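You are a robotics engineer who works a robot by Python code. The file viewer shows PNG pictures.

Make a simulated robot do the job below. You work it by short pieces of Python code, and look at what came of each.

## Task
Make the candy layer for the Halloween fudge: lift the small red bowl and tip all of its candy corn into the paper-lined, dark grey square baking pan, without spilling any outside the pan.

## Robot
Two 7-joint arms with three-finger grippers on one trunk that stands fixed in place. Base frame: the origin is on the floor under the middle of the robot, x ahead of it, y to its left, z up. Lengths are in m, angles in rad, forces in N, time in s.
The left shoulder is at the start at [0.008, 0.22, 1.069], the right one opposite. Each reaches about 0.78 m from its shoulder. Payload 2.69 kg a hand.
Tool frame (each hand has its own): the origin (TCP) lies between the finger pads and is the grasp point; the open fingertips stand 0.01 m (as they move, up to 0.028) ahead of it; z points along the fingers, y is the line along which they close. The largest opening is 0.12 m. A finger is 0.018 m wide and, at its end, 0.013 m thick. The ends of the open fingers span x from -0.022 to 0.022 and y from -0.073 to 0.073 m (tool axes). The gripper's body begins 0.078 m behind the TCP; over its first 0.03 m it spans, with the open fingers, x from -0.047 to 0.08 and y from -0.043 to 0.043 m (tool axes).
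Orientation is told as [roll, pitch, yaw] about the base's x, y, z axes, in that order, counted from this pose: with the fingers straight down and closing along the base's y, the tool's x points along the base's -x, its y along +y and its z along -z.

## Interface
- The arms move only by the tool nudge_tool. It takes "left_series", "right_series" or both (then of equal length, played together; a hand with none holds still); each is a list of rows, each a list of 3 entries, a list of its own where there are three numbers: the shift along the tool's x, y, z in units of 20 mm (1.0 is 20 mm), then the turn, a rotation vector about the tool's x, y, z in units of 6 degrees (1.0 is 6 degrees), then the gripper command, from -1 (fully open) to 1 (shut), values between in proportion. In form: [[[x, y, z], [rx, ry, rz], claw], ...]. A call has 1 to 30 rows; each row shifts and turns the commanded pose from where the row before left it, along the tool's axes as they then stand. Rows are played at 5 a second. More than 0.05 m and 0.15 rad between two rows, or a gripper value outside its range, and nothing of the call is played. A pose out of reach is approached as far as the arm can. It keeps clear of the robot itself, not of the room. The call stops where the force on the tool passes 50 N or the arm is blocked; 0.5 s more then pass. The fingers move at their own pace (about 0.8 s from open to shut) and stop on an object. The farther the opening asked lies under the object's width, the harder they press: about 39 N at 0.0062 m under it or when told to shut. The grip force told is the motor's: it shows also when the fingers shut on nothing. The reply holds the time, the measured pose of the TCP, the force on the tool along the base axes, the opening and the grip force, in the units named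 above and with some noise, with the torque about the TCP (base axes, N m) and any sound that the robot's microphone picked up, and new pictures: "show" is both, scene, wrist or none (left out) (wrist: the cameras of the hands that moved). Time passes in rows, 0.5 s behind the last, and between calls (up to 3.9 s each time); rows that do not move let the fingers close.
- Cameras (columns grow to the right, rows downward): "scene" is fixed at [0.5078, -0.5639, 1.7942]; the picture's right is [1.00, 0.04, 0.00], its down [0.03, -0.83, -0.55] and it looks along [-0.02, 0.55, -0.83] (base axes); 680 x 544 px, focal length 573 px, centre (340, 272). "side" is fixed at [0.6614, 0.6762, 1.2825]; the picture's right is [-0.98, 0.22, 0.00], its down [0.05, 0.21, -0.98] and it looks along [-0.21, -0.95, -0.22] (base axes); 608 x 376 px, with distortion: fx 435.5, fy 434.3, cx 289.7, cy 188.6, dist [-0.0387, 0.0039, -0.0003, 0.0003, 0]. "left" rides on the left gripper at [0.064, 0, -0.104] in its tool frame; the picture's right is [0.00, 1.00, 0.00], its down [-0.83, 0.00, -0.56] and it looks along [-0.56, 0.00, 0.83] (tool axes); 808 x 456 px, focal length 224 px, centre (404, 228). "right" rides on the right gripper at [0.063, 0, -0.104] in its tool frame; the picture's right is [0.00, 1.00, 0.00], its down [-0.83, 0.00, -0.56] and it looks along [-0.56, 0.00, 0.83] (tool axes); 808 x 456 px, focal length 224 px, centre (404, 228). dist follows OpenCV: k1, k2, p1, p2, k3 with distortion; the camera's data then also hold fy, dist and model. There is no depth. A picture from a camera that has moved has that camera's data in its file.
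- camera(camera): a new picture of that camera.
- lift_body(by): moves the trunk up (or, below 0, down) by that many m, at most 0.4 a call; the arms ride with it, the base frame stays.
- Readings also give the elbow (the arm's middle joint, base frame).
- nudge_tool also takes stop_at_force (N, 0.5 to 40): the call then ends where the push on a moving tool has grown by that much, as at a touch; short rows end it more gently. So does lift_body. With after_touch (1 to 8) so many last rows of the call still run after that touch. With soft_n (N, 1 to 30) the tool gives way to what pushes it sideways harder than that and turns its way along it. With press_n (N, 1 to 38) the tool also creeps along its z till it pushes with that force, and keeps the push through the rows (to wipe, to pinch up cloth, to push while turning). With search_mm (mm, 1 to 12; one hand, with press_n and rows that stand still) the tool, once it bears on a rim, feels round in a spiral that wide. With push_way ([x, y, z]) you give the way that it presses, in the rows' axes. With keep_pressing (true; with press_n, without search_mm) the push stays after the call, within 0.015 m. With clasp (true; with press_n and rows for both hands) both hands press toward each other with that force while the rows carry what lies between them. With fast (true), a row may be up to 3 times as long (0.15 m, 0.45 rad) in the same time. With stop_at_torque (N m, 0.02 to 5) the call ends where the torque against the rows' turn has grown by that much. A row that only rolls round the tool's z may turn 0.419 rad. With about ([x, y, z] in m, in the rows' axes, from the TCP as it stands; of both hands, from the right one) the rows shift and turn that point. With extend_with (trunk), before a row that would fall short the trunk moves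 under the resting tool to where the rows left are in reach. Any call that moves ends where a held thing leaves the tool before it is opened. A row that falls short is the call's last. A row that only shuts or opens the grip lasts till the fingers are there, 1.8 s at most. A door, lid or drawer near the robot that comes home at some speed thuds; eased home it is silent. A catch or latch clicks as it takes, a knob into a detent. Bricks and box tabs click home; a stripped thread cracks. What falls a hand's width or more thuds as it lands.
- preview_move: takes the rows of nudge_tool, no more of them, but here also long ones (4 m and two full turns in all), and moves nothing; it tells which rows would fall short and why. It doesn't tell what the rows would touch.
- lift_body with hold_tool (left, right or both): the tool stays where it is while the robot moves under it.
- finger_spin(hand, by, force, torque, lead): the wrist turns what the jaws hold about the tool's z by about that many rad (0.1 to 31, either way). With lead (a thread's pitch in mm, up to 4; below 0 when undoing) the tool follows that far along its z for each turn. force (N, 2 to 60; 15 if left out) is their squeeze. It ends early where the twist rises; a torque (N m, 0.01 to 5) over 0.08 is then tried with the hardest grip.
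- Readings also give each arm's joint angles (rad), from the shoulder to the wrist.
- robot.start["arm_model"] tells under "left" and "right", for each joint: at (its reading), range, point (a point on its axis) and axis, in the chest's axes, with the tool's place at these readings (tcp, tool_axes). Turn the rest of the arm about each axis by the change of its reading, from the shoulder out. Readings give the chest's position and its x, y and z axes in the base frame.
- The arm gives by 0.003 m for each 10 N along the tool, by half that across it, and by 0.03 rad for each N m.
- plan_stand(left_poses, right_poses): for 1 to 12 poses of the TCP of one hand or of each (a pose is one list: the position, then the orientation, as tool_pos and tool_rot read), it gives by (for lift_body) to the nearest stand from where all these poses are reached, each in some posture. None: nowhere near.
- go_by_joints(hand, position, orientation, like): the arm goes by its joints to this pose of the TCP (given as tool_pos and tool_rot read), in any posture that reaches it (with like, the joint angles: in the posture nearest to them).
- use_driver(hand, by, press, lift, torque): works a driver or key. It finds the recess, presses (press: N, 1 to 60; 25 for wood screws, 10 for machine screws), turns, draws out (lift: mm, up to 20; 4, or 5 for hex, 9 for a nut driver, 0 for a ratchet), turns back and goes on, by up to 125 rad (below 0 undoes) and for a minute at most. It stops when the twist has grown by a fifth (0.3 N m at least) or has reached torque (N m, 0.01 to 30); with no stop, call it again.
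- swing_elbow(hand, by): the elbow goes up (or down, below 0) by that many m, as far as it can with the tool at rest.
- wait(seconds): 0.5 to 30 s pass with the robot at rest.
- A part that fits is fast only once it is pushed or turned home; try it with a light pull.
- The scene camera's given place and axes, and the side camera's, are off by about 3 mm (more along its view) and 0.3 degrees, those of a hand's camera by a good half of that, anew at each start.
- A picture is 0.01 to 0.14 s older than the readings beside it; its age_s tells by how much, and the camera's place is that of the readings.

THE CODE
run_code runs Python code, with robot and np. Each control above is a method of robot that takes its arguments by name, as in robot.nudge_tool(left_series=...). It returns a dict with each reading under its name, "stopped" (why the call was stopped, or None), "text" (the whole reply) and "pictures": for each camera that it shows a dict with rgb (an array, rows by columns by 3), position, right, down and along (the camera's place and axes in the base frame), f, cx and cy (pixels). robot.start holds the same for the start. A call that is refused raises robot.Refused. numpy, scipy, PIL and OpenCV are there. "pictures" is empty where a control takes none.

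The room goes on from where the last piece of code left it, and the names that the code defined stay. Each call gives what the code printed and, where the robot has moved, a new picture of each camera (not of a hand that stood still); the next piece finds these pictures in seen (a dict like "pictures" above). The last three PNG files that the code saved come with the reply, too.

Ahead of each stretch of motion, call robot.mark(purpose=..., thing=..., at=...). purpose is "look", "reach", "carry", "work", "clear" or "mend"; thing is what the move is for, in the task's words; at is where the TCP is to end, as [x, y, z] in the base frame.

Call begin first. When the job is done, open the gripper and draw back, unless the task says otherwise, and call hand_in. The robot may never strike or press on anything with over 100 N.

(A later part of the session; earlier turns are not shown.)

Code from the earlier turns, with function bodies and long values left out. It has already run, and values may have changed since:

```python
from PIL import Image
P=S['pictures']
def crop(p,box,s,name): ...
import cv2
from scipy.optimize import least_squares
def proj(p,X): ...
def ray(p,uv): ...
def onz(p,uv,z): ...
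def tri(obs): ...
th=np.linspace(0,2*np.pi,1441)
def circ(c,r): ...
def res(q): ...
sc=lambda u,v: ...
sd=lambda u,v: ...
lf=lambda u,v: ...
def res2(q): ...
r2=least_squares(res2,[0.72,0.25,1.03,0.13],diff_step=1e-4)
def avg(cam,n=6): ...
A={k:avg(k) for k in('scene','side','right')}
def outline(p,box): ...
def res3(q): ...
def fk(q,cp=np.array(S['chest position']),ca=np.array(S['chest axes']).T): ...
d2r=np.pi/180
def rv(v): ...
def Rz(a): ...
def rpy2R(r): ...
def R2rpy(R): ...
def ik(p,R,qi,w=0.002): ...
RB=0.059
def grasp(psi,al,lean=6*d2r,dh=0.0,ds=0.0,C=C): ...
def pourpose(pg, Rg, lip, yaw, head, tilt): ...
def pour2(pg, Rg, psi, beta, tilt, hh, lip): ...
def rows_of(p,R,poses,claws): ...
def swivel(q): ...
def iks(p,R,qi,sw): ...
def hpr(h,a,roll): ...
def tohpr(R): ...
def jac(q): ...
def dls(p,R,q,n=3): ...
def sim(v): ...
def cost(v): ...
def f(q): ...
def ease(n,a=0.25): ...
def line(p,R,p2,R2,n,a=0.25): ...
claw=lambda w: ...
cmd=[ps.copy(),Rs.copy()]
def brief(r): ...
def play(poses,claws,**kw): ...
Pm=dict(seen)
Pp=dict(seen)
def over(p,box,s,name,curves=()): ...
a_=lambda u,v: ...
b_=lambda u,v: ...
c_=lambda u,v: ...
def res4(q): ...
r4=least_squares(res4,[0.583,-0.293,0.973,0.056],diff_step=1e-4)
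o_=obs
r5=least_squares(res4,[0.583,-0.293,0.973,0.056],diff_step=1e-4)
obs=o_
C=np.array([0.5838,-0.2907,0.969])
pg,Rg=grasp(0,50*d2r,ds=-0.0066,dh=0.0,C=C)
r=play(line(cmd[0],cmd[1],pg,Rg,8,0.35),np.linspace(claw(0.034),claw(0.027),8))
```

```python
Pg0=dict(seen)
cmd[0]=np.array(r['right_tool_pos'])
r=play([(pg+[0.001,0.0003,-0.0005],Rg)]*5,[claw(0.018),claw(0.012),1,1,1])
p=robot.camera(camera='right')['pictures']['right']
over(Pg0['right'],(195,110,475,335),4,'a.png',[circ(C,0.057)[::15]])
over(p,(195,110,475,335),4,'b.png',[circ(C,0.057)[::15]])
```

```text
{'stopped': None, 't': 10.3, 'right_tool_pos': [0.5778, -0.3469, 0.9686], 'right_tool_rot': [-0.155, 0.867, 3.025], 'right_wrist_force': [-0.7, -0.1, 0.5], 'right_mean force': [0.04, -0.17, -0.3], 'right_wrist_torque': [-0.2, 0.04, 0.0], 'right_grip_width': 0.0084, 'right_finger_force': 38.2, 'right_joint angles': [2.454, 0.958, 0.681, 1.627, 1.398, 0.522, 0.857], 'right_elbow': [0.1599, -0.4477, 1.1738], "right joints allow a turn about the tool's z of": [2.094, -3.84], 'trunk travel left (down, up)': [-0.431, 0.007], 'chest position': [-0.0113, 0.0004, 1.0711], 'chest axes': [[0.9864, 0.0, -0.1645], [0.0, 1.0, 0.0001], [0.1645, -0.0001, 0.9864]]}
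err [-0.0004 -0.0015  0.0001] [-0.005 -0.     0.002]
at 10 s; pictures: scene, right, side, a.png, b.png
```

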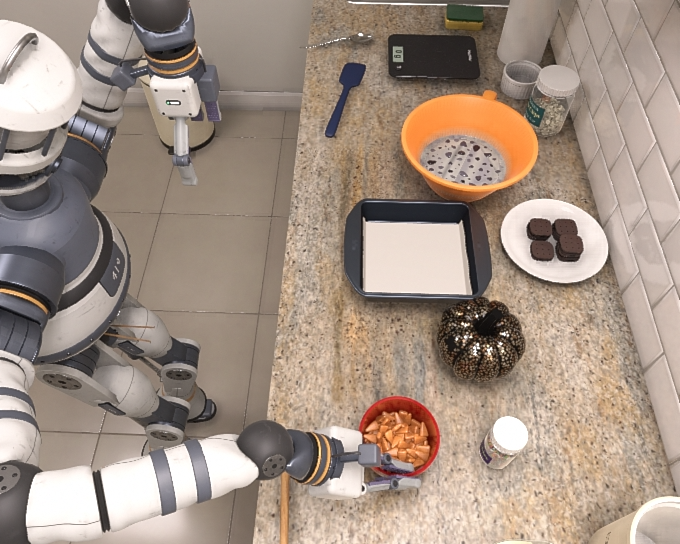

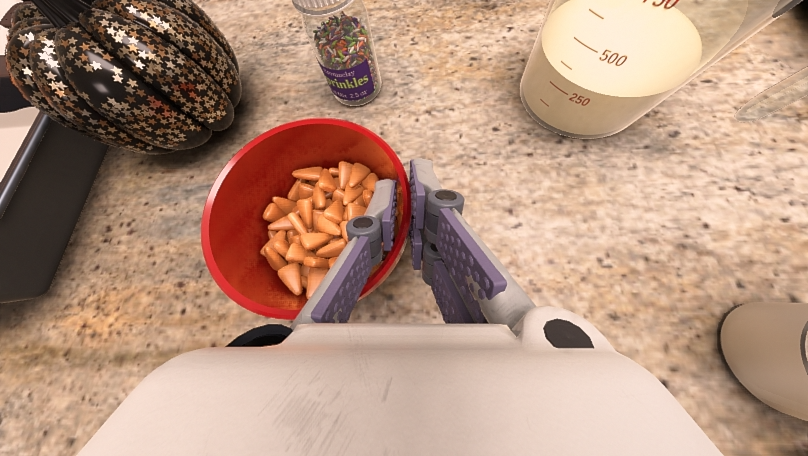

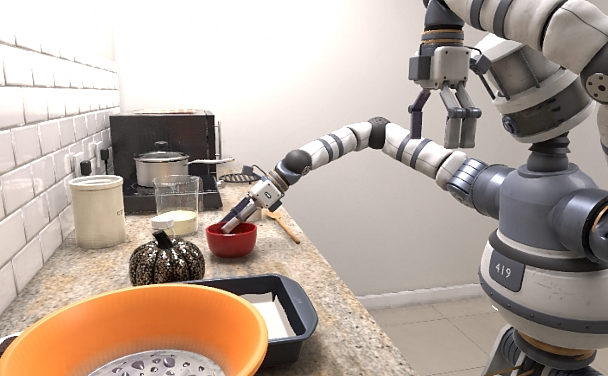

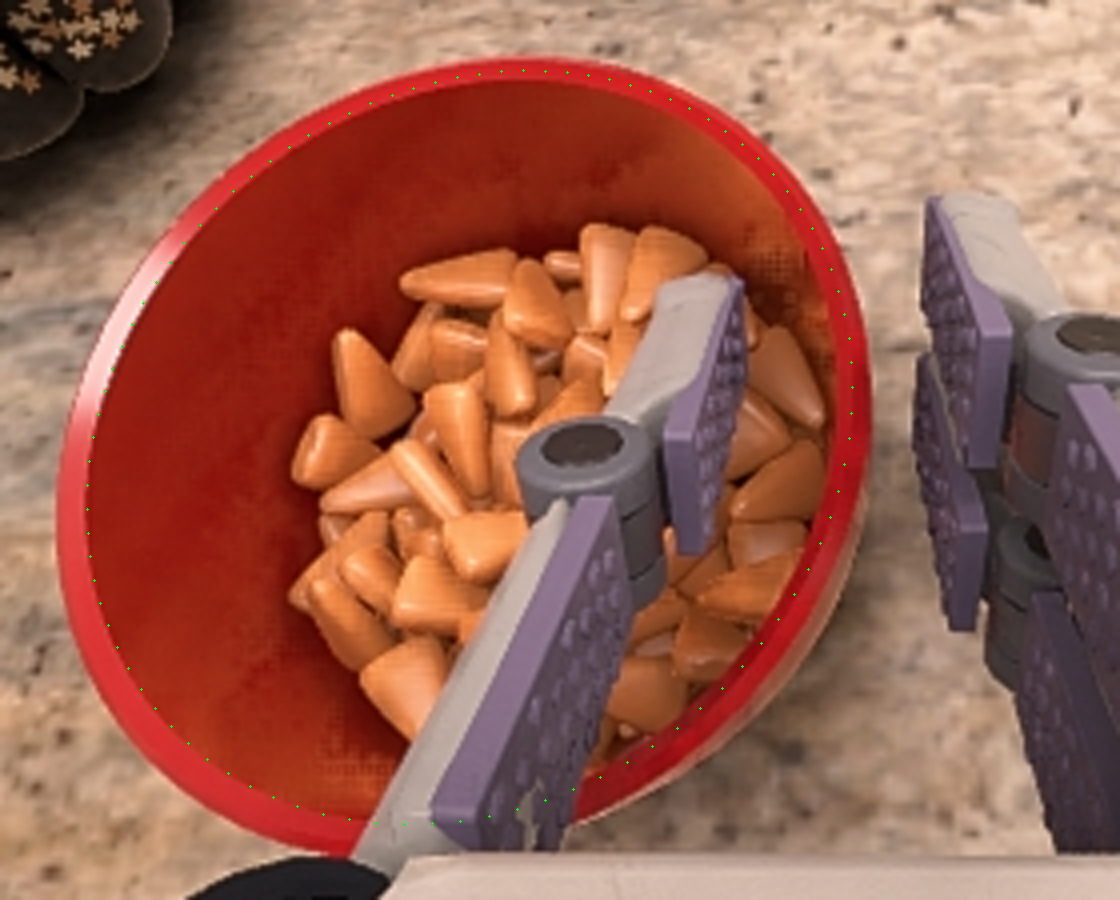

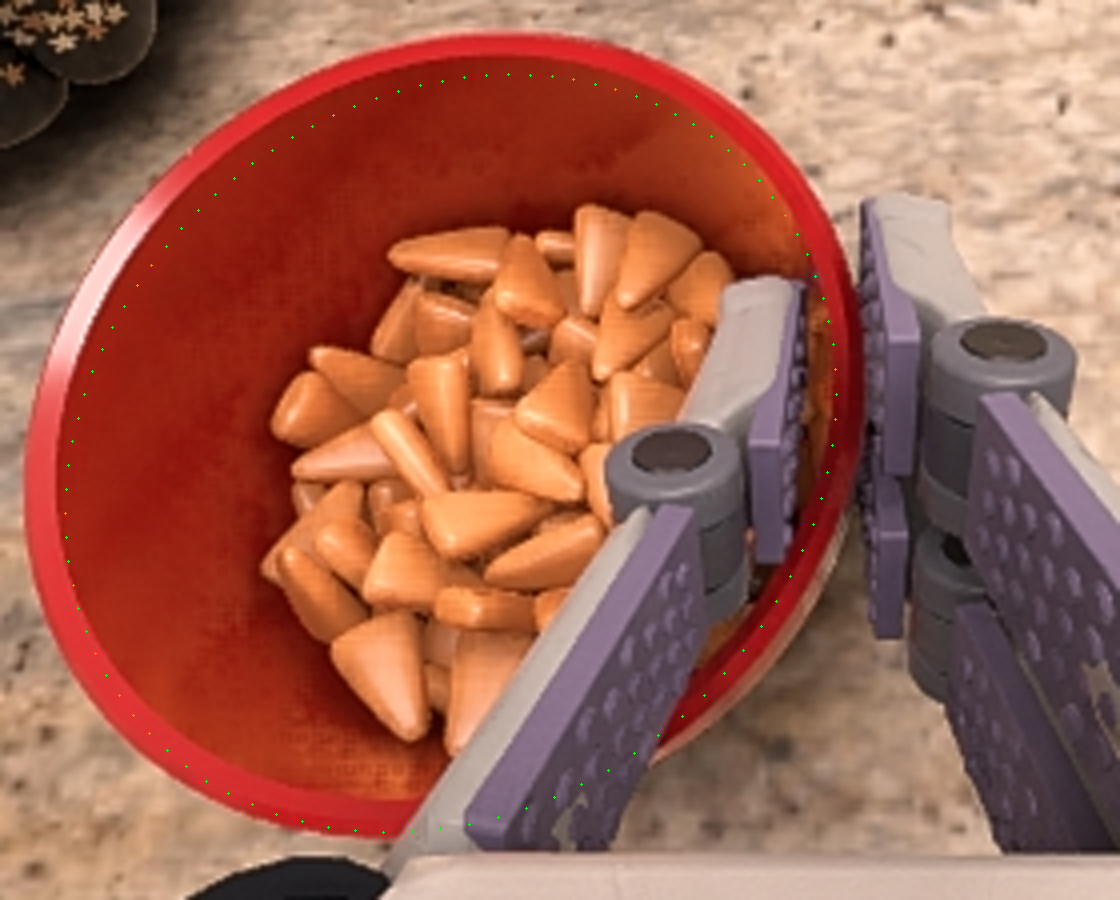

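```python
Pg1=p;rg=r
pG=np.array(r['right_tool_pos']);RG=rpy2R(r['right_tool_rot']);cmdG=[cmd[0].copy(),cmd[1].copy()]
d_=lambda L:np.array(L)/4+[195,110]
def circ3(c,u,rad):
    a=np.cross(u,[0.3,0.5,0.1]);a/=np.linalg.norm(a);b=np.cross(u,a);return c+rad*(np.outer(np.cos(th),a)+np.outer(np.sin(th),b))
def fitrim(p,us,c0,rad=0.0574):
    f=lambda q:[np.min(np.linalg.norm(proj(p,circ3(q[:3],rv([q[3]-1,q[4]-1,0])[:,2],rad))-u,axis=1)) for u in us]
    o=least_squares(f,np.r_[c0,1,1],diff_step=1e-4);return o.x[:3],rv([o.x[3]-1,o.x[4]-1,0])[:,2],o.fun.max()
print(fitrim(Pg0['right'],d_([(71,520),(150,280),(330,118),(530,68),(720,125),(825,265),(856,420),(815,580),(700,725),(330,838),(190,770),(100,650)]),C))
c1,u1,e=fitrim(Pg1,d_([(40,490),(120,245),(300,95),(510,43),(700,98),(810,235),(846,390),(800,570),(705,705),(370,820),(170,752),(70,625)]),C);print(c1,u1,e)
cb=RG.T@(c1-pG);ub=RG.T@u1;print(cb,ub)
over(Pm['right'],(255,5,455,235),5,'a.png',[circ(r2.x[:3],r2.x[3])[::15],np.array([[x,y,0.955] for x in np.linspace(0.522,0.728,20) for y in(-0.042,0.165)]+[[x,y,0.955] for y in np.linspace(-0.042,0.165,20) for x in(0.522,0.728)])])
prof=[(0,0.0595),(0.01,0.059),(0.02,0.058),(0.03,0.0565),(0.04,0.054),(0.05,0.051),(0.057,0.044),(0.063,0.034),(0.063,0.015)]
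def bowlpts(p,R): return np.vstack([circ3(p+R@(cb-ub*h),R@ub,rr)[::30] for h,rr in prof])
def boxpts(lo,hi): return np.array([[x,y,z] for x in np.linspace(lo[0],hi[0],5) for y in np.linspace(lo[1],hi[1],5) for z in np.linspace(lo[2],hi[2],5)])
HP=np.vstack([boxpts([-.024,-.022,-.03],[.024,.022,.028]),boxpts([-.024,-.04,-.078],[.024,.04,-.03]),boxpts([-.047,-.043,-.26],[.047,.043,-.078]),boxpts([.04,-.02,-.135],[.092,.02,-.09]),boxpts([-.075,-.03,-.14],[-.04,.03,-.085])])
def clear(X):
    # pan (walls and handles), colander, pumpkin, jar, counter
    def box(lo,hi): return np.linalg.norm(np.maximum(0,np.maximum(np.array(lo)-X,X-np.array(hi))),axis=1).min()
    pan=min(box([.49,-.05,.9],[.527,.173,.957]),box([.723,-.05,.9],[.76,.173,.957]),box([.52,-.05,.9],[.73,-.037,.957]),box([.52,.16,.9],[.73,.173,.957]))
    def cyl(c,rad,top): return np.hypot(np.maximum(0,np.linalg.norm(X[:,:2]-c,axis=1)-rad),np.maximum(0,X[:,2]-top)).min()
    return np.array([pan,cyl(r2.x[:2],0.128,1.04),min(cyl([.722,-.122],0.075,1.0),cyl([.725,-.12],.02,1.04)),cyl([.738,-.297],.025,1.008),X[:,2].min()-.907])
print(tri([(Pp['right'],np.array([205,92])),(Pm['right'],np.array([412,199])),sc(757,775),(P['right'],np.array([422,305]))]))
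```

```text
(array([ 0.58190417, -0.29081564,  0.97066652]), array([-0.00998463,  0.00207651,  0.999948  ]), np.float64(1.1416322997737751))
[ 0.58516756 -0.2919048   0.97184877] [-0.03362722 -0.0448582   0.99842724] 1.4203717831892202
[ 0.0030722  -0.05503005  0.00718071] [ 0.74295581 -0.05517718 -0.66706232]
(array([ 0.71793969, -0.12175641,  0.95569514]), [array([9.3, 9.4]), array([3.3, 2. ]), array([-2.8, -4.5]), array([1.2, 2.9])])
at 10 s; pictures: a.png
```

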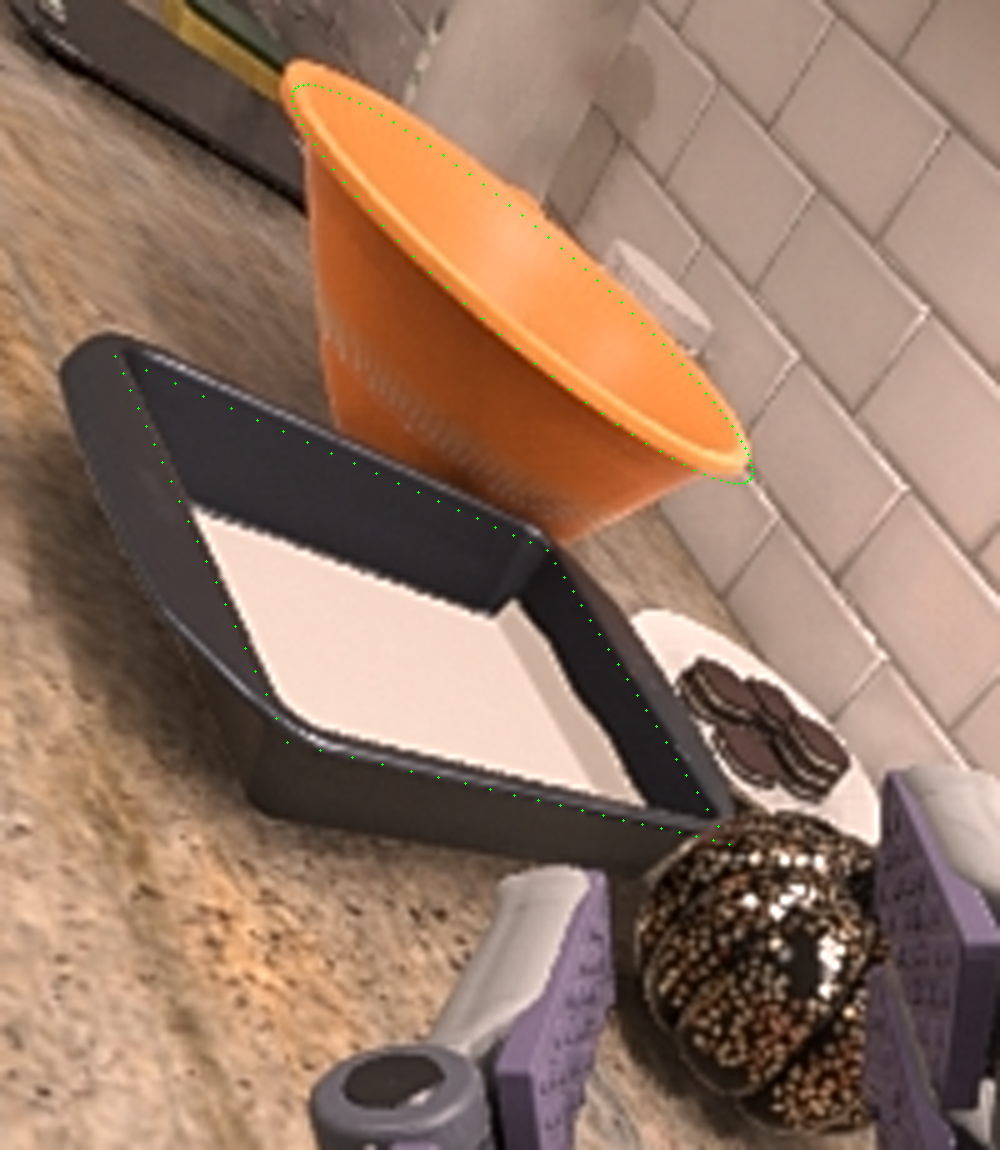

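```python
from scipy.interpolate import PchipInterpolator as PI
h0=tohpr(Rg)
def Rs_(s,h=27*d2r): return hpr(h,h0[1]+(88*d2r-h0[1])*s,h0[2]+(-140*d2r-h0[2])*s)
def lipvec(R):
    u=R@ub;t=np.arccos(min(1,u[2]));d=np.array([u[0],u[1],0]);d/=np.linalg.norm(d)
    return R@cb+RB*(d*np.cos(t)-np.array([0,0,np.sin(t)])),t/d2r,np.arctan2(d[1],d[0])/d2r
LIP=PI([20,35,50,65,80,100,130,145],[[0.585,0.025,1.02],[0.603,0.041,1.003],[0.616,0.049,0.987],[0.626,0.052,0.974],[0.635,0.052,0.966],[0.648,0.048,0.966],[0.668,0.042,0.977],[0.675,0.04,0.987]])
def pp(s):
    R=Rs_(s);lv,t,hd=lipvec(R);return LIP(t)-lv,R
S0=0.32
pe,Re=pp(S0);ce=pe+Re@cb;cs=cmd[0]+cmd[1]@cb;print(cs,ce)
def bez(Pts,t):
    Pts=np.array(Pts,float)
    while len(Pts)>1: Pts=Pts[:-1]*(1-t)+Pts[1:]*t
    return Pts[0]
sm=lambda x:(lambda y:y*y*(3-2*y))(np.clip(x,0,1))
def carry(t):
    c=bez([cs,cs+[0,0,0.085],[0.555,-0.2,1.06],[0.55,-0.05,1.06],[0.595,-0.005,1.055],ce],t)
    R=Rs_(S0*np.clip((t-0.62)/0.38,0,1)**1.5,h0[0]+(27*d2r-h0[0])*sm((t-0.1)/0.7))
    return c-R@cb,R
carryP=[carry(t) for t in ease(26,0.18)]
pourP=[pp(s) for s in np.linspace(S0,1,13)[1:]]
q=np.array(rg['right_joint angles'])
for p,R in carryP+pourP:
    q,e=iks(p,R,q,75*d2r);lv,t,hd=lipvec(R)
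    print((p+R@cb).round(3),round(t),round(hd),'bowl',clear(bowlpts(p,R)).round(3),'hand',clear(p+HP@R.T).round(3),q.round(2),round(e,3))
pv=carryP[1::2]+pourP
print(robot.preview_move(right_series=rows_of(cmd[0],cmd[1],pv,[1]*len(pv)))['text'])
```

```text
[ 0.58567552 -0.29043494  0.97200236] [0.64644483 0.02030525 1.035966  ]
[ 0.586 -0.29   0.974] 3 -124 bowl [0.181 0.369 0.082 0.068 0.002] hand [0.256 0.451 0.153 0.101 0.025] [2.26 1.05 0.99 1.62 1.32 0.67 0.81] 0.0
[ 0.586 -0.29   0.98 ] 3 -124 bowl [0.181 0.369 0.082 0.068 0.008] hand [0.257 0.45  0.153 0.101 0.031] [2.28 1.04 0.98 1.62 1.33 0.68 0.8 ] 0.0
[ 0.585 -0.289  0.99 ] 3 -124 bowl [0.18  0.367 0.081 0.069 0.018] hand [0.256 0.449 0.152 0.101 0.041] [2.3  1.03 0.97 1.62 1.36 0.69 0.79] 0.0
[ 0.584 -0.285  1.001] 3 -124 bowl [0.178 0.364 0.079 0.07  0.029] hand [0.254 0.446 0.149 0.101 0.052] [2.34 1.02 0.97 1.62 1.38 0.71 0.78] 0.0
[ 0.582 -0.277  1.014] 3 -124 bowl [0.172 0.357 0.075 0.073 0.042] hand [0.249 0.439 0.144 0.102 0.065] [2.37 1.01 0.96 1.63 1.4  0.74 0.79] 0.0
[ 0.579 -0.266  1.025] 3 -123 bowl [0.163 0.347 0.069 0.078 0.053] hand [0.242 0.429 0.137 0.105 0.076] [2.39 0.99 0.97 1.65 1.41 0.76 0.8 ] 0.0
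[ 0.577 -0.252  1.033] 3 -122 bowl [0.151 0.334 0.062 0.085 0.061] hand [0.232 0.417 0.128 0.108 0.084] [2.4  0.98 0.98 1.66 1.42 0.77 0.81] 0.0
[ 0.574 -0.235  1.04 ] 3 -121 bowl [0.136 0.319 0.055 0.093 0.068] hand [0.219 0.401 0.118 0.11  0.091] [2.41 0.95 1.01 1.67 1.43 0.79 0.81] 0.0
[ 0.571 -0.217  1.045] 3 -119 bowl [0.12  0.302 0.048 0.104 0.073] hand [0.203 0.382 0.107 0.111 0.096] [2.4  0.93 1.03 1.68 1.44 0.8  0.81] 0.0
[ 0.569 -0.197  1.049] 3 -117 bowl [0.104 0.284 0.041 0.115 0.077] hand [0.184 0.362 0.097 0.114 0.1  ] [2.38 0.9  1.07 1.68 1.45 0.8  0.81] 0.0
[ 0.568 -0.176  1.052] 3 -115 bowl [0.087 0.264 0.035 0.128 0.08 ] hand [0.165 0.341 0.087 0.12  0.103] [2.36 0.87 1.1  1.67 1.46 0.81 0.81] 0.0
[ 0.568 -0.154  1.054] 3 -113 bowl [0.071 0.244 0.031 0.142 0.082] hand [0.146 0.319 0.079 0.128 0.105] [2.34 0.83 1.14 1.66 1.47 0.81 0.8 ] 0.0
[ 0.568 -0.133  1.055] 3 -111 bowl [0.056 0.224 0.028 0.156 0.083] hand [0.127 0.296 0.072 0.138 0.106] [2.31 0.79 1.17 1.64 1.48 0.81 0.78] 0.0
[ 0.57  -0.111  1.056] 3 -109 bowl [0.045 0.204 0.027 0.17  0.084] hand [0.109 0.274 0.064 0.15  0.107] [2.28 0.75 1.21 1.61 1.49 0.81 0.77] 0.0
[ 0.573 -0.091  1.056] 3 -107 bowl [0.038 0.184 0.027 0.184 0.084] hand [0.093 0.252 0.054 0.162 0.107] [2.25 0.7  1.24 1.58 1.5  0.8  0.74] 0.0
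[ 0.577 -0.072  1.055] 3 -112 bowl [0.036 0.164 0.028 0.196 0.083] hand [0.079 0.231 0.046 0.175 0.107] [2.22 0.65 1.26 1.53 1.51 0.8  0.71] 0.0
[ 0.583 -0.054  1.054] 3 -154 bowl [0.033 0.146 0.028 0.207 0.083] hand [0.069 0.209 0.038 0.188 0.109] [2.19 0.6  1.28 1.48 1.52 0.78 0.64] 0.0
[ 0.589 -0.038  1.053] 5 169 bowl [0.03  0.128 0.028 0.217 0.08 ] hand [0.064 0.189 0.031 0.194 0.112] [2.17 0.54 1.3  1.42 1.51 0.76 0.55] 0.0
[ 0.597 -0.023  1.051] 9 156 bowl [0.027 0.112 0.028 0.224 0.076] hand [0.062 0.17  0.027 0.197 0.112] [2.14 0.49 1.32 1.36 1.5  0.74 0.45] 0.0
[ 0.606 -0.011  1.049] 14 151 bowl [0.026 0.097 0.027 0.23  0.072] hand [0.063 0.153 0.028 0.201 0.113] [2.12 0.44 1.33 1.3  1.48 0.72 0.35] 0.0
[0.616 0.    1.046] 20 150 bowl [0.025 0.083 0.027 0.234 0.068] hand [0.065 0.137 0.033 0.205 0.115] [2.1  0.39 1.34 1.23 1.47 0.69 0.23] 0.0
[0.626 0.009 1.043] 26 149 bowl [0.026 0.071 0.025 0.236 0.064] hand [0.068 0.123 0.038 0.202 0.116] [2.08 0.34 1.35 1.16 1.46 0.66 0.09] 0.0
[0.635 0.014 1.04 ] 31 150 bowl [0.026 0.063 0.023 0.237 0.061] hand [0.07  0.113 0.042 0.199 0.117] [ 2.06  0.3   1.35  1.1   1.45  0.63 -0.02] 0.0
[0.641 0.018 1.038] 35 150 bowl [0.026 0.058 0.022 0.237 0.059] hand [0.073 0.106 0.045 0.197 0.119] [ 2.05  0.27  1.35  1.06  1.45  0.6  -0.1 ] 0.0
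[0.645 0.02  1.036] 37 150 bowl [0.026 0.055 0.022 0.238 0.057] hand [0.074 0.102 0.048 0.196 0.119] [ 2.04  0.26  1.35  1.03  1.44  0.59 -0.16] 0.0
[0.646 0.02  1.036] 38 151 bowl [0.026 0.054 0.021 0.238 0.057] hand [0.075 0.101 0.048 0.196 0.119] [ 2.04  0.25  1.35  1.02  1.44  0.59 -0.17] 0.0
[0.649 0.028 1.034] 46 152 bowl [0.028 0.046 0.026 0.243 0.055] hand [0.082 0.089 0.059 0.204 0.123] [ 2.03  0.23  1.36  1.02  1.37  0.56 -0.25] 0.0
[0.65  0.034 1.031] 53 153 bowl [0.031 0.04  0.03  0.248 0.053] hand [0.084 0.079 0.068 0.215 0.127] [ 2.03  0.22  1.36  1.05  1.27  0.54 -0.3 ] 0.0
[0.649 0.039 1.029] 61 154 bowl [0.031 0.035 0.034 0.252 0.053] hand [0.088 0.07  0.072 0.228 0.131] [ 2.02  0.21  1.37  1.08  1.14  0.52 -0.32] 0.0
[0.648 0.043 1.027] 68 155 bowl [0.031 0.032 0.037 0.256 0.054] hand [0.092 0.063 0.077 0.241 0.135] [ 2.01  0.21  1.37  1.13  1.    0.52 -0.33] 0.0
[0.646 0.046 1.024] 76 157 bowl [0.031 0.029 0.041 0.26  0.055] hand [0.096 0.057 0.083 0.248 0.138] [ 2.    0.21  1.37  1.18  0.86  0.53 -0.33] 0.0
[0.644 0.049 1.025] 83 159 bowl [0.032 0.027 0.045 0.264 0.058] hand [0.101 0.052 0.093 0.256 0.141] [ 2.    0.21  1.37  1.23  0.72  0.55 -0.35] 0.0
[0.641 0.051 1.025] 91 160 bowl [0.035 0.027 0.047 0.266 0.059] hand [0.095 0.05  0.103 0.265 0.138] [ 1.99  0.22  1.37  1.28  0.59  0.57 -0.37] 0.0
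[0.639 0.051 1.024] 98 162 bowl [0.037 0.027 0.048 0.268 0.059] hand [0.084 0.048 0.111 0.274 0.132] [ 1.98  0.22  1.37  1.33  0.47  0.61 -0.4 ] 0.0
[0.637 0.051 1.023] 105 165 bowl [0.04  0.027 0.05  0.269 0.059] hand [0.073 0.045 0.116 0.284 0.121] [ 1.96  0.22  1.36  1.38  0.35  0.64 -0.45] 0.0
[0.635 0.05  1.023] 112 167 bowl [0.044 0.028 0.053 0.271 0.061] hand [0.057 0.043 0.12  0.294 0.107] [ 1.95  0.23  1.35  1.42  0.24  0.68 -0.5 ] 0.0
[0.633 0.049 1.023] 119 171 bowl [0.048 0.03  0.055 0.272 0.064] hand [0.04  0.041 0.124 0.304 0.09 ] [ 1.93  0.23  1.34  1.46  0.14  0.72 -0.57] 0.0
[0.631 0.046 1.023] 126 175 bowl [0.05  0.032 0.055 0.272 0.067] hand [0.024 0.039 0.127 0.313 0.074] [ 1.91  0.23  1.33  1.49  0.04  0.76 -0.64] 0.0
every row is in reach
at 10 s; pictures: scene, side
```

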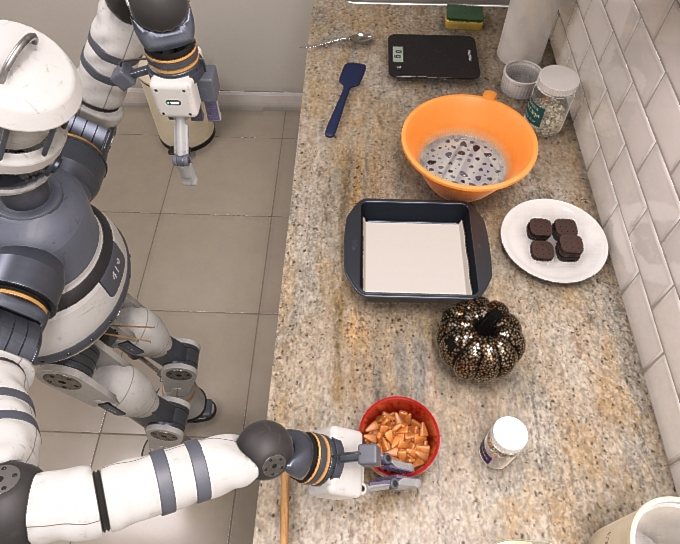

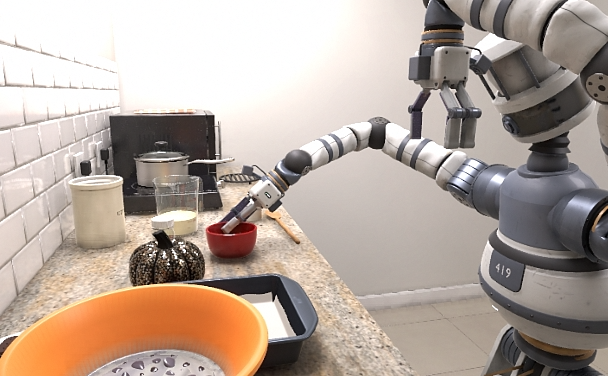

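```python
robot.mark(purpose='carry',thing='small red bowl',at=pe.round(3).tolist())
r=play([carry(t*0.12) for t in ease(5,0.3)],1)
```

```text
{'stopped': None, 't': 11.7, 'right_tool_pos': [0.5731, -0.3358, 1.0107], 'right_tool_rot': [-0.155, 0.865, 3.024], 'right_wrist_force': [0.0, -0.5, -3.6], 'right_wrist_torque': [-0.18, 0.03, -0.01], 'right_grip_width': 0.0084, 'right_finger_force': 39.1, 'right_joint angles': [2.536, 0.939, 0.71, 1.634, 1.496, 0.614, 0.803], 'right_elbow': [0.1543, -0.4424, 1.1886], "right joints allow a turn about the tool's z of": [2.094, -3.665], 'trunk travel left (down, up)': [-0.431, 0.007], 'chest position': [-0.0113, 0.0004, 1.0711], 'chest axes': [[0.9864, 0.0, -0.1646], [0.0, 1.0, 0.0001], [0.1646, -0.0001, 0.9864]]}
err [-0.0017 -0.0028  0.0017] [-0.004  0.002  0.   ]
at 12 s; pictures: scene, right, side
```

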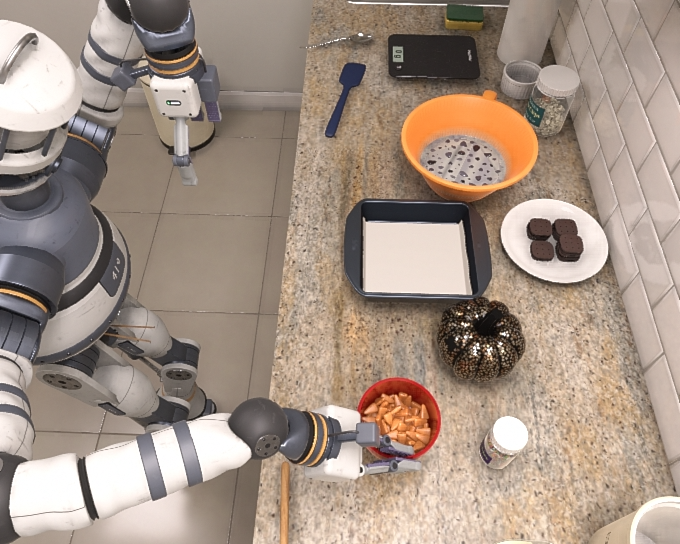

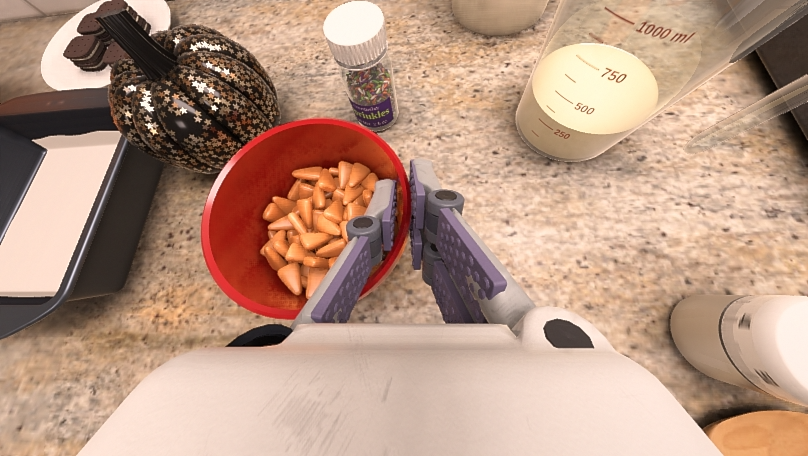

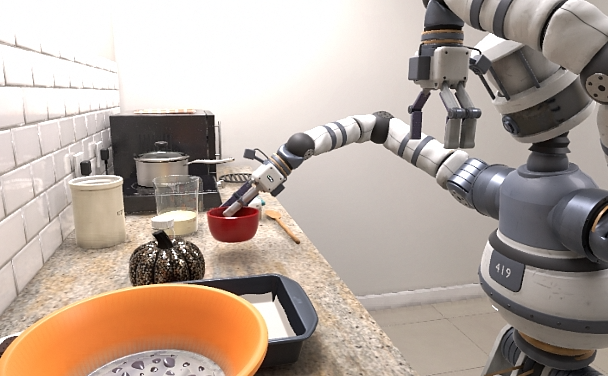

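```python
cmd[0]=cmd[0]+[-0.001,-0.002,0.001]
r=play([carry(0.12+t*0.88) for t in ease(21,0.22)],1)
print(swivel(np.array(r['right_joint angles']))/d2r)
pourP=[pp(S0+(1-S0)*s) for s in ease(30,0.08)]
print(robot.preview_move(right_series=rows_of(cmd[0],cmd[1],pourP,[1]*30))['text'])
```

```text
{'stopped': None, 't': 16.7, 'right_tool_pos': [0.6752, -0.0147, 1.0672], 'right_tool_rot': [0.88, 0.757, -1.615], 'right_wrist_force': [-1.4, 0.3, -3.7], 'right_wrist_torque': [-0.08, -0.06, -0.03], 'right_grip_width': 0.0084, 'right_finger_force': 39.3, 'right_joint angles': [2.164, 0.213, 1.093, 1.035, 1.655, 0.45, -0.155], 'right_elbow': [0.2782, -0.2597, 1.1796], "right joints allow a turn about the tool's z of": [3.84, -2.793], 'trunk travel left (down, up)': [-0.431, 0.007], 'chest position': [-0.0112, 0.0005, 1.0711], 'chest axes': [[0.9864, 0.0, -0.1647], [0.0, 1.0, 0.0], [0.1647, 0.0, 0.9864]]}
err [ 0.0008  0.0006 -0.001 ] [ 0.004  0.001 -0.001]
59.85289699113075
every row is in reach
at 17 s; pictures: scene, right, side
```

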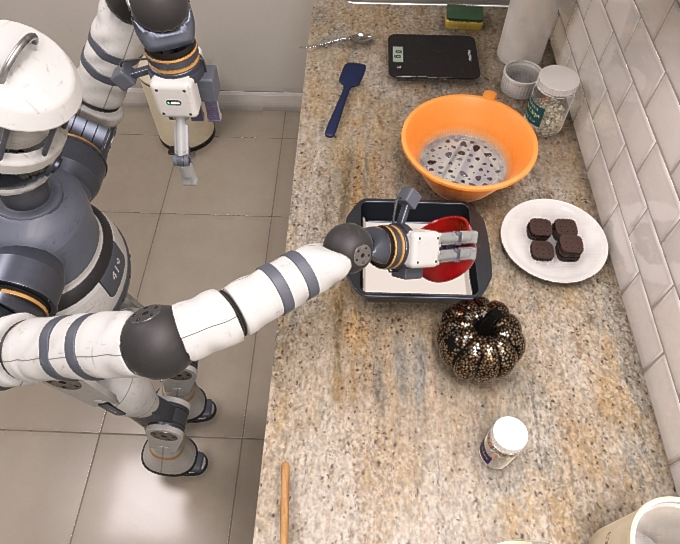

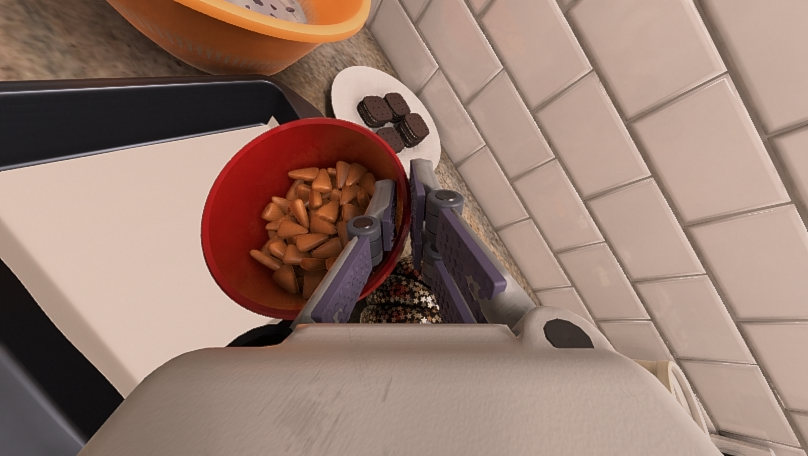

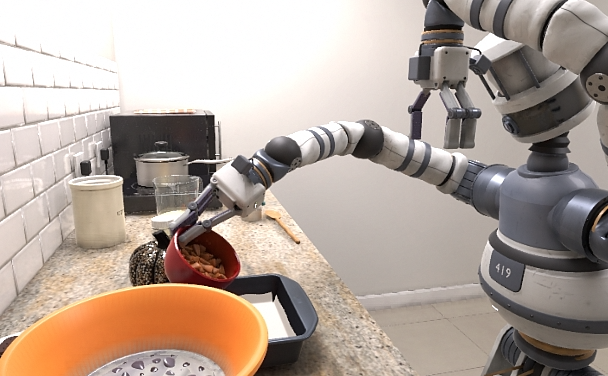

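```python
LIP=PI([20,35,50,65,80,100,130,145],[[0.585,0.025,1.02],[0.603,0.041,1.003],[0.616,0.049,0.984],[0.626,0.052,0.968],[0.635,0.052,0.959],[0.648,0.048,0.961],[0.668,0.042,0.977],[0.675,0.04,0.987]])
S1=0.76
pourP=[pp(S0+(S1-S0)*s) for s in ease(24,0.08)]
print(np.min([clear(bowlpts(*a)) for a in pourP],0),lipvec(pourP[-1][1])[1:])
robot.mark(purpose='work',thing='candy corn from the small red bowl into the baking pan',at=pp(1)[0].round(3).tolist())
r=play(pourP,1)
```

```text
[0.02542951 0.02648438 0.02152498 0.23822615 0.04718619] (np.float64(96.16353931786418), np.float64(161.8080161753155))
{'stopped': None, 't': 22.0, 'right_tool_pos': [0.6363, 0.0614, 1.0726], 'right_tool_rot': [1.371, -0.255, -1.049], 'right_wrist_force': [-0.3, -0.4, -2.7], 'right_wrist_torque': [0.09, 0.11, -0.01], 'right_grip_width': 0.0084, 'right_finger_force': 39.0, 'right_joint angles': [2.176, 0.148, 1.035, 1.333, 0.41, 0.503, 0.017], 'right_elbow': [0.2751, -0.2409, 1.1795], "right joints allow a turn about the tool's z of": [4.538, -2.618], 'trunk travel left (down, up)': [-0.431, 0.007], 'chest position': [-0.0112, 0.0005, 1.0711], 'chest axes': [[0.9864, 0.0, -0.1646], [0.0, 1.0, 0.0], [0.1646, 0.0, 0.9864]]}
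err [-0.0012 -0.0006 -0.0009] [-0.006 -0.003  0.001]
at 22 s; pictures: scene, right, side
```

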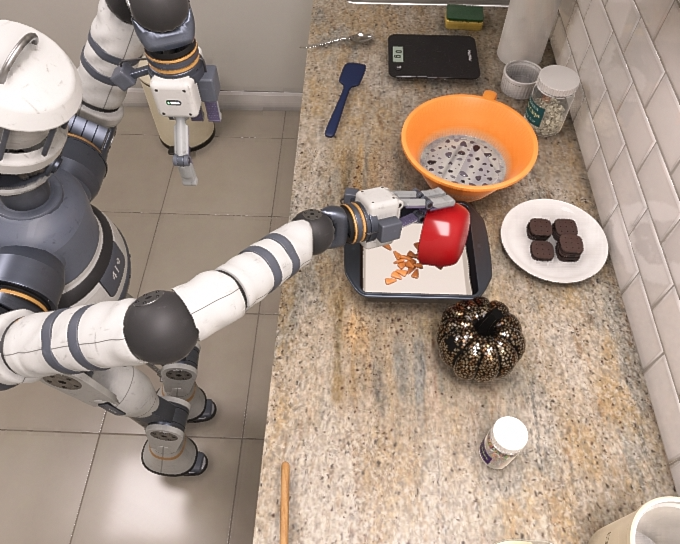

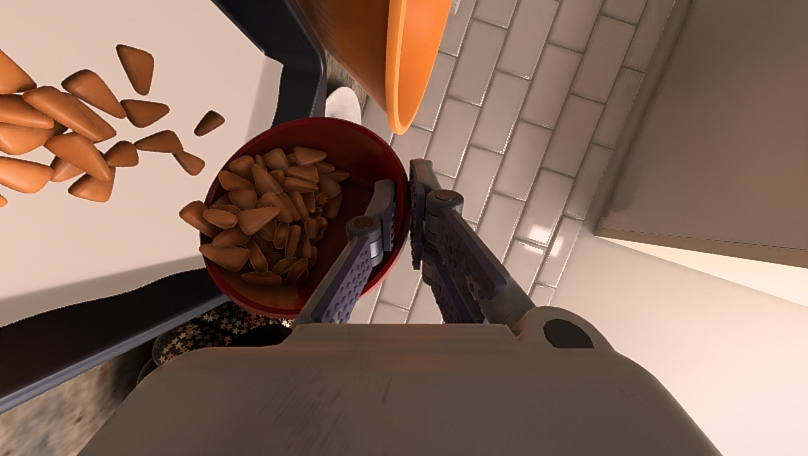

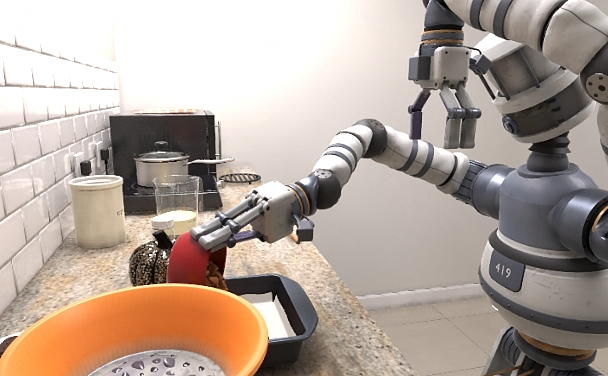

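```python
print(tohpr(cmd[1])/d2r)
for al_ in (82,86,90,95,100,105):
    for ro in (-120,-130,-140,-150,-165):
        R=hpr(27*d2r,al_*d2r,ro*d2r);lv,t,hd=lipvec(R)
        if t<116 or t>140: continue
        p=np.array([0.668,0.046,0.968])-lv
        print(al_,ro,round(t),round(hd),clear(bowlpts(p,R)).round(3),clear(p+HP@R.T).round(3))
```

```text
[  27.           78.94308761 -104.52501879]
82 -140 120 177 [0.042 0.028 0.053 0.272 0.061] [0.03  0.029 0.123 0.312 0.08 ]
82 -150 125 -176 [0.044 0.031 0.053 0.271 0.061] [0.014 0.033 0.127 0.319 0.064]
82 -165 129 -163 [0.044 0.035 0.048 0.264 0.061] [0.    0.042 0.127 0.326 0.044]
86 -130 118 170 [0.04  0.025 0.053 0.272 0.061] [0.04  0.036 0.119 0.299 0.09 ]
86 -140 124 175 [0.043 0.028 0.055 0.273 0.061] [0.021 0.032 0.124 0.313 0.071]
86 -150 129 -177 [0.046 0.032 0.054 0.272 0.061] [0.005 0.035 0.127 0.32  0.055]
86 -165 133 -164 [0.043 0.037 0.048 0.265 0.061] [0.    0.044 0.127 0.325 0.034]
90 -130 121 168 [0.042 0.025 0.055 0.274 0.061] [0.031 0.038 0.12  0.299 0.081]
90 -140 127 174 [0.045 0.028 0.056 0.275 0.061] [0.012 0.035 0.125 0.313 0.062]
90 -150 132 -179 [0.045 0.033 0.056 0.274 0.061] [0.    0.038 0.128 0.321 0.045]
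90 -165 137 -165 [0.042 0.039 0.049 0.266 0.061] [0.    0.046 0.128 0.326 0.024]
95 -120 118 163 [0.04  0.023 0.053 0.272 0.061] [0.038 0.044 0.111 0.285 0.078]
95 -130 125 166 [0.044 0.025 0.057 0.275 0.061] [0.019 0.041 0.121 0.3   0.067]
95 -140 131 172 [0.047 0.028 0.059 0.277 0.061] [0.    0.038 0.127 0.314 0.047]
95 -150 137 179 [0.045 0.033 0.058 0.276 0.061] [0.    0.04  0.13  0.322 0.03 ]
100 -120 122 160 [0.042 0.022 0.056 0.274 0.061] [0.025 0.046 0.112 0.286 0.053]
100 -130 129 164 [0.046 0.024 0.06  0.278 0.061] [0.006 0.043 0.123 0.302 0.042]
100 -140 135 169 [0.048 0.028 0.062 0.28  0.061] [0.    0.04  0.129 0.316 0.031]
105 -120 125 158 [0.043 0.021 0.058 0.277 0.061] [0.013 0.047 0.112 0.288 0.029]
105 -130 132 161 [0.046 0.023 0.063 0.281 0.061] [0.    0.044 0.124 0.304 0.017]
105 -140 139 165 [0.049 0.026 0.065 0.283 0.061] [0.    0.042 0.132 0.318 0.005]
at 22 s; pictures: none, as the robot has not moved
```

```python
a0=tohpr(cmd[1])/d2r;l0=cmd[0]+lipvec(cmd[1])[0]
K=PI([0,0.78,1],[np.r_[a0[1:],l0],[90,-130,0.664,0.046,0.967],[93,-137,0.668,0.046,0.979]])
def pk(s):
    k=K(s);R=hpr(27*d2r,k[0]*d2r,k[1]*d2r);return k[2:]-lipvec(R)[0],R
PP=[pk(s) for s in ease(18,0.08)]
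print(np.min([clear(bowlpts(*a)) for a in PP],0),np.min([clear(a[0]+HP@a[1].T) for a in PP],0),lipvec(PP[-1][1])[1:])
t=robot.preview_move(right_series=rows_of(cmd[0],cmd[1],PP,[1]*len(PP)))['text'];print(t)
if 'every row' in t: r=play(PP,1)
```

```text
[0.03280017 0.02655247 0.04713418 0.26709442 0.05291902] [0.02122063 0.03958694 0.1064492  0.27103957 0.06998605] (np.float64(127.95986594279809), np.float64(170.73852275191524))
every row is in reach
{'stopped': None, 't': 26.9, 'right_tool_pos': [0.6061, 0.0827, 1.0634], 'right_tool_rot': [1.647, -0.821, -1.155], 'right_wrist_force': [0.1, 0.2, -2.5], 'right_wrist_torque': [0.06, 0.11, -0.03], 'right_grip_width': 0.0084, 'right_finger_force': 38.7, 'right_joint angles': [2.131, 0.108, 0.955, 1.496, -0.096, 0.836, -0.075], 'right_elbow': [0.284, -0.2287, 1.1689], "right joints allow a turn about the tool's z of": [4.887, -1.745], 'trunk travel left (down, up)': [-0.431, 0.007], 'chest position': [-0.0114, 0.0005, 1.0711], 'chest axes': [[0.9864, 0.0, -0.1644], [0.0, 1.0, 0.0], [0.1644, 0.0, 0.9864]]}
err [-0.0005  0.0011 -0.0015] [-0.002 -0.001  0.   ]
at 27 s; pictures: scene, right, side
```

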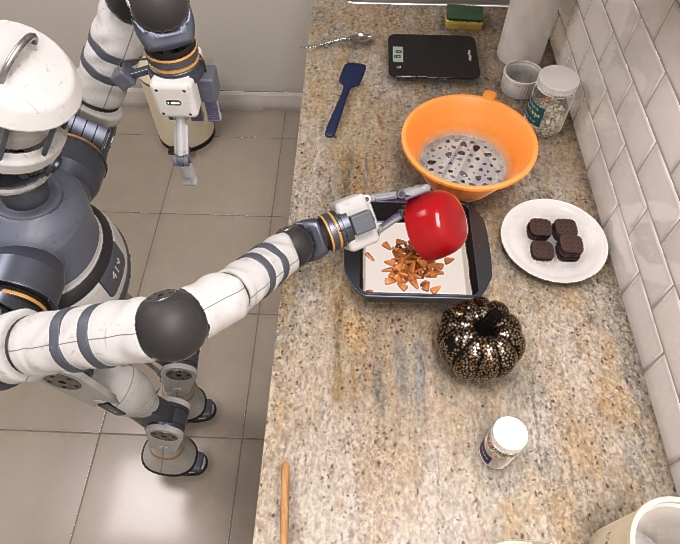

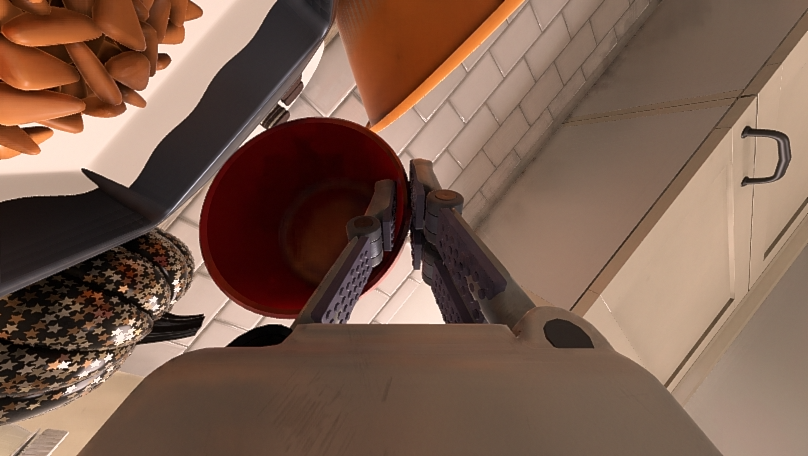

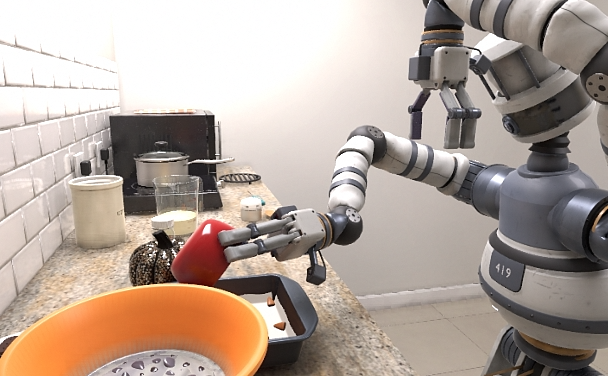

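```python
Pe=dict(seen);p=dict(Pe['right']);p['rgb']=255*(np.asarray(p['rgb'])/255.)**0.55
pn=np.array(r['right_tool_pos']);Rn=rpy2R(r['right_tool_rot'])
over(p,(190,110,470,335),4,'a.png',[circ3(pn+Rn@cb,Rn@ub,0.0574)[::15]])
over(Pe['scene'],(290,160,560,400),4,'b.png')
u0=np.array([-0.008,0.0,1]);u0/=np.linalg.norm(u0)
Rput=rv(np.cross(Rg@ub,u0))@Rg;cput=np.array([0.5822,-0.2908,0.9707]);pput=cput-Rput@cb;print(pput,pG)
aP=tohpr(Rput);aN=tohpr(cmd[1]);cn=cmd[0]+cmd[1]@cb
def back(t):
    c=bez([cn,cn+[-0.015,-0.01,0.045],[0.565,0.02,1.075],[0.545,-0.13,1.07],[0.565,-0.27,1.055],cput+[0,0,0.06],cput+[0,0,0.008]],t)
    s=np.clip(t/0.75,0,1);s=0.75*s+0.25*(1-(1-s)**2)
    a=aN+(aP-aN)*np.array([sm((t-0.15)/0.75),s,s]);R=hpr(*a)
    return c-R@cb,R
BP=[back(t) for t in ease(30,0.1)]
for p,R in BP: print((p+R@cb).round(3),round(lipvec(R)[1]),clear(bowlpts(p,R)).round(3),clear(p+HP@R.T).round(3))
rw=rows_of(cmd[0],cmd[1],BP,[1]*30);print(max(np.linalg.norm(a[0]) for a in rw)*0.02,max(np.linalg.norm(a[1]) for a in rw)*6*d2r)
print(robot.preview_move(right_series=rw)['text'])
```

```text
[ 0.57465062 -0.34586328  0.97010916] [ 0.5778 -0.3469  0.9686]
[0.632 0.051 1.027] 127 [0.054 0.028 0.061 0.276 0.073] [0.026 0.043 0.129 0.311 0.075]
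[0.63  0.05  1.032] 123 [0.057 0.03  0.061 0.275 0.075] [0.04  0.049 0.129 0.307 0.09 ]
[0.626 0.048 1.039] 117 [0.059 0.035 0.061 0.272 0.079] [0.063 0.058 0.13  0.3   0.113]
[0.62  0.043 1.046] 109 [0.06  0.042 0.059 0.268 0.083] [0.086 0.069 0.131 0.292 0.136]
[0.614 0.037 1.052] 102 [0.061 0.05  0.057 0.264 0.086] [0.102 0.081 0.13  0.284 0.152]
[0.607 0.029 1.056] 94 [0.059 0.061 0.056 0.258 0.09 ] [0.117 0.094 0.127 0.276 0.166]
[0.601 0.019 1.06 ] 87 [0.055 0.074 0.054 0.252 0.093] [0.127 0.108 0.12  0.267 0.174]
[0.595 0.006 1.063] 80 [0.05  0.088 0.051 0.243 0.095] [0.126 0.124 0.111 0.26  0.176]
[ 0.589 -0.008  1.064] 73 [0.045 0.104 0.049 0.233 0.094] [0.126 0.141 0.102 0.253 0.176]
[ 0.583 -0.025  1.066] 66 [0.042 0.121 0.049 0.222 0.092] [0.122 0.159 0.093 0.246 0.172]
[ 0.578 -0.043  1.066] 59 [0.04  0.139 0.047 0.21  0.09 ] [0.119 0.18  0.085 0.235 0.167]
[ 0.574 -0.063  1.066] 52 [0.04  0.159 0.042 0.196 0.088] [0.119 0.201 0.079 0.21  0.161]
[ 0.571 -0.083  1.065] 46 [0.044 0.179 0.035 0.181 0.087] [0.124 0.224 0.075 0.187 0.155]
[ 0.568 -0.105  1.064] 40 [0.052 0.199 0.031 0.166 0.085] [0.133 0.248 0.074 0.166 0.149]
[ 0.567 -0.126  1.062] 34 [0.064 0.22  0.03  0.152 0.083] [0.145 0.273 0.077 0.149 0.142]
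[ 0.566 -0.148  1.06 ] 28 [0.077 0.24  0.031 0.138 0.081] [0.159 0.297 0.083 0.135 0.135]
[ 0.565 -0.169  1.057] 23 [0.092 0.26  0.034 0.126 0.078] [0.174 0.322 0.09  0.127 0.128]
[ 0.566 -0.189  1.053] 18 [0.106 0.278 0.041 0.116 0.076] [0.19  0.345 0.096 0.122 0.121]
[ 0.567 -0.208  1.049] 13 [0.12  0.296 0.049 0.108 0.073] [0.205 0.367 0.104 0.115 0.113]
[ 0.568 -0.226  1.045] 8 [0.133 0.311 0.056 0.1   0.071] [0.218 0.387 0.113 0.111 0.106]
[ 0.57  -0.241  1.04 ] 3 [0.145 0.326 0.062 0.094 0.068] [0.228 0.406 0.123 0.112 0.098]
[ 0.572 -0.255  1.034] 0 [0.155 0.338 0.069 0.088 0.064] [0.236 0.42  0.133 0.113 0.089]
[ 0.575 -0.266  1.028] 0 [0.165 0.348 0.074 0.083 0.057] [0.244 0.429 0.14  0.11  0.082]
[ 0.577 -0.275  1.021] 0 [0.172 0.357 0.078 0.079 0.05 ] [0.25  0.437 0.146 0.108 0.075]
[ 0.579 -0.282  1.013] 0 [0.178 0.363 0.081 0.076 0.043] [0.254 0.443 0.15  0.106 0.068]
[ 0.58  -0.287  1.004] 0 [0.181 0.367 0.083 0.074 0.034] [0.257 0.447 0.153 0.105 0.059]
[ 0.581 -0.29   0.995] 0 [0.182 0.369 0.084 0.072 0.025] [0.258 0.449 0.154 0.105 0.05 ]
[ 0.582 -0.291  0.986] 0 [0.183 0.37  0.085 0.072 0.016] [0.258 0.45  0.155 0.104 0.041]
[ 0.582 -0.291  0.981] 0 [0.182 0.37  0.085 0.071 0.01 ] [0.257 0.45  0.155 0.104 0.035]
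[ 0.582 -0.291  0.979] 0 [0.182 0.37  0.085 0.071 0.008] [0.257 0.45  0.155 0.104 0.033]
0.02714099987315115 0.1531700874182106
every row is in reach
at 27 s; pictures: scene, side, a.png, b.png
```

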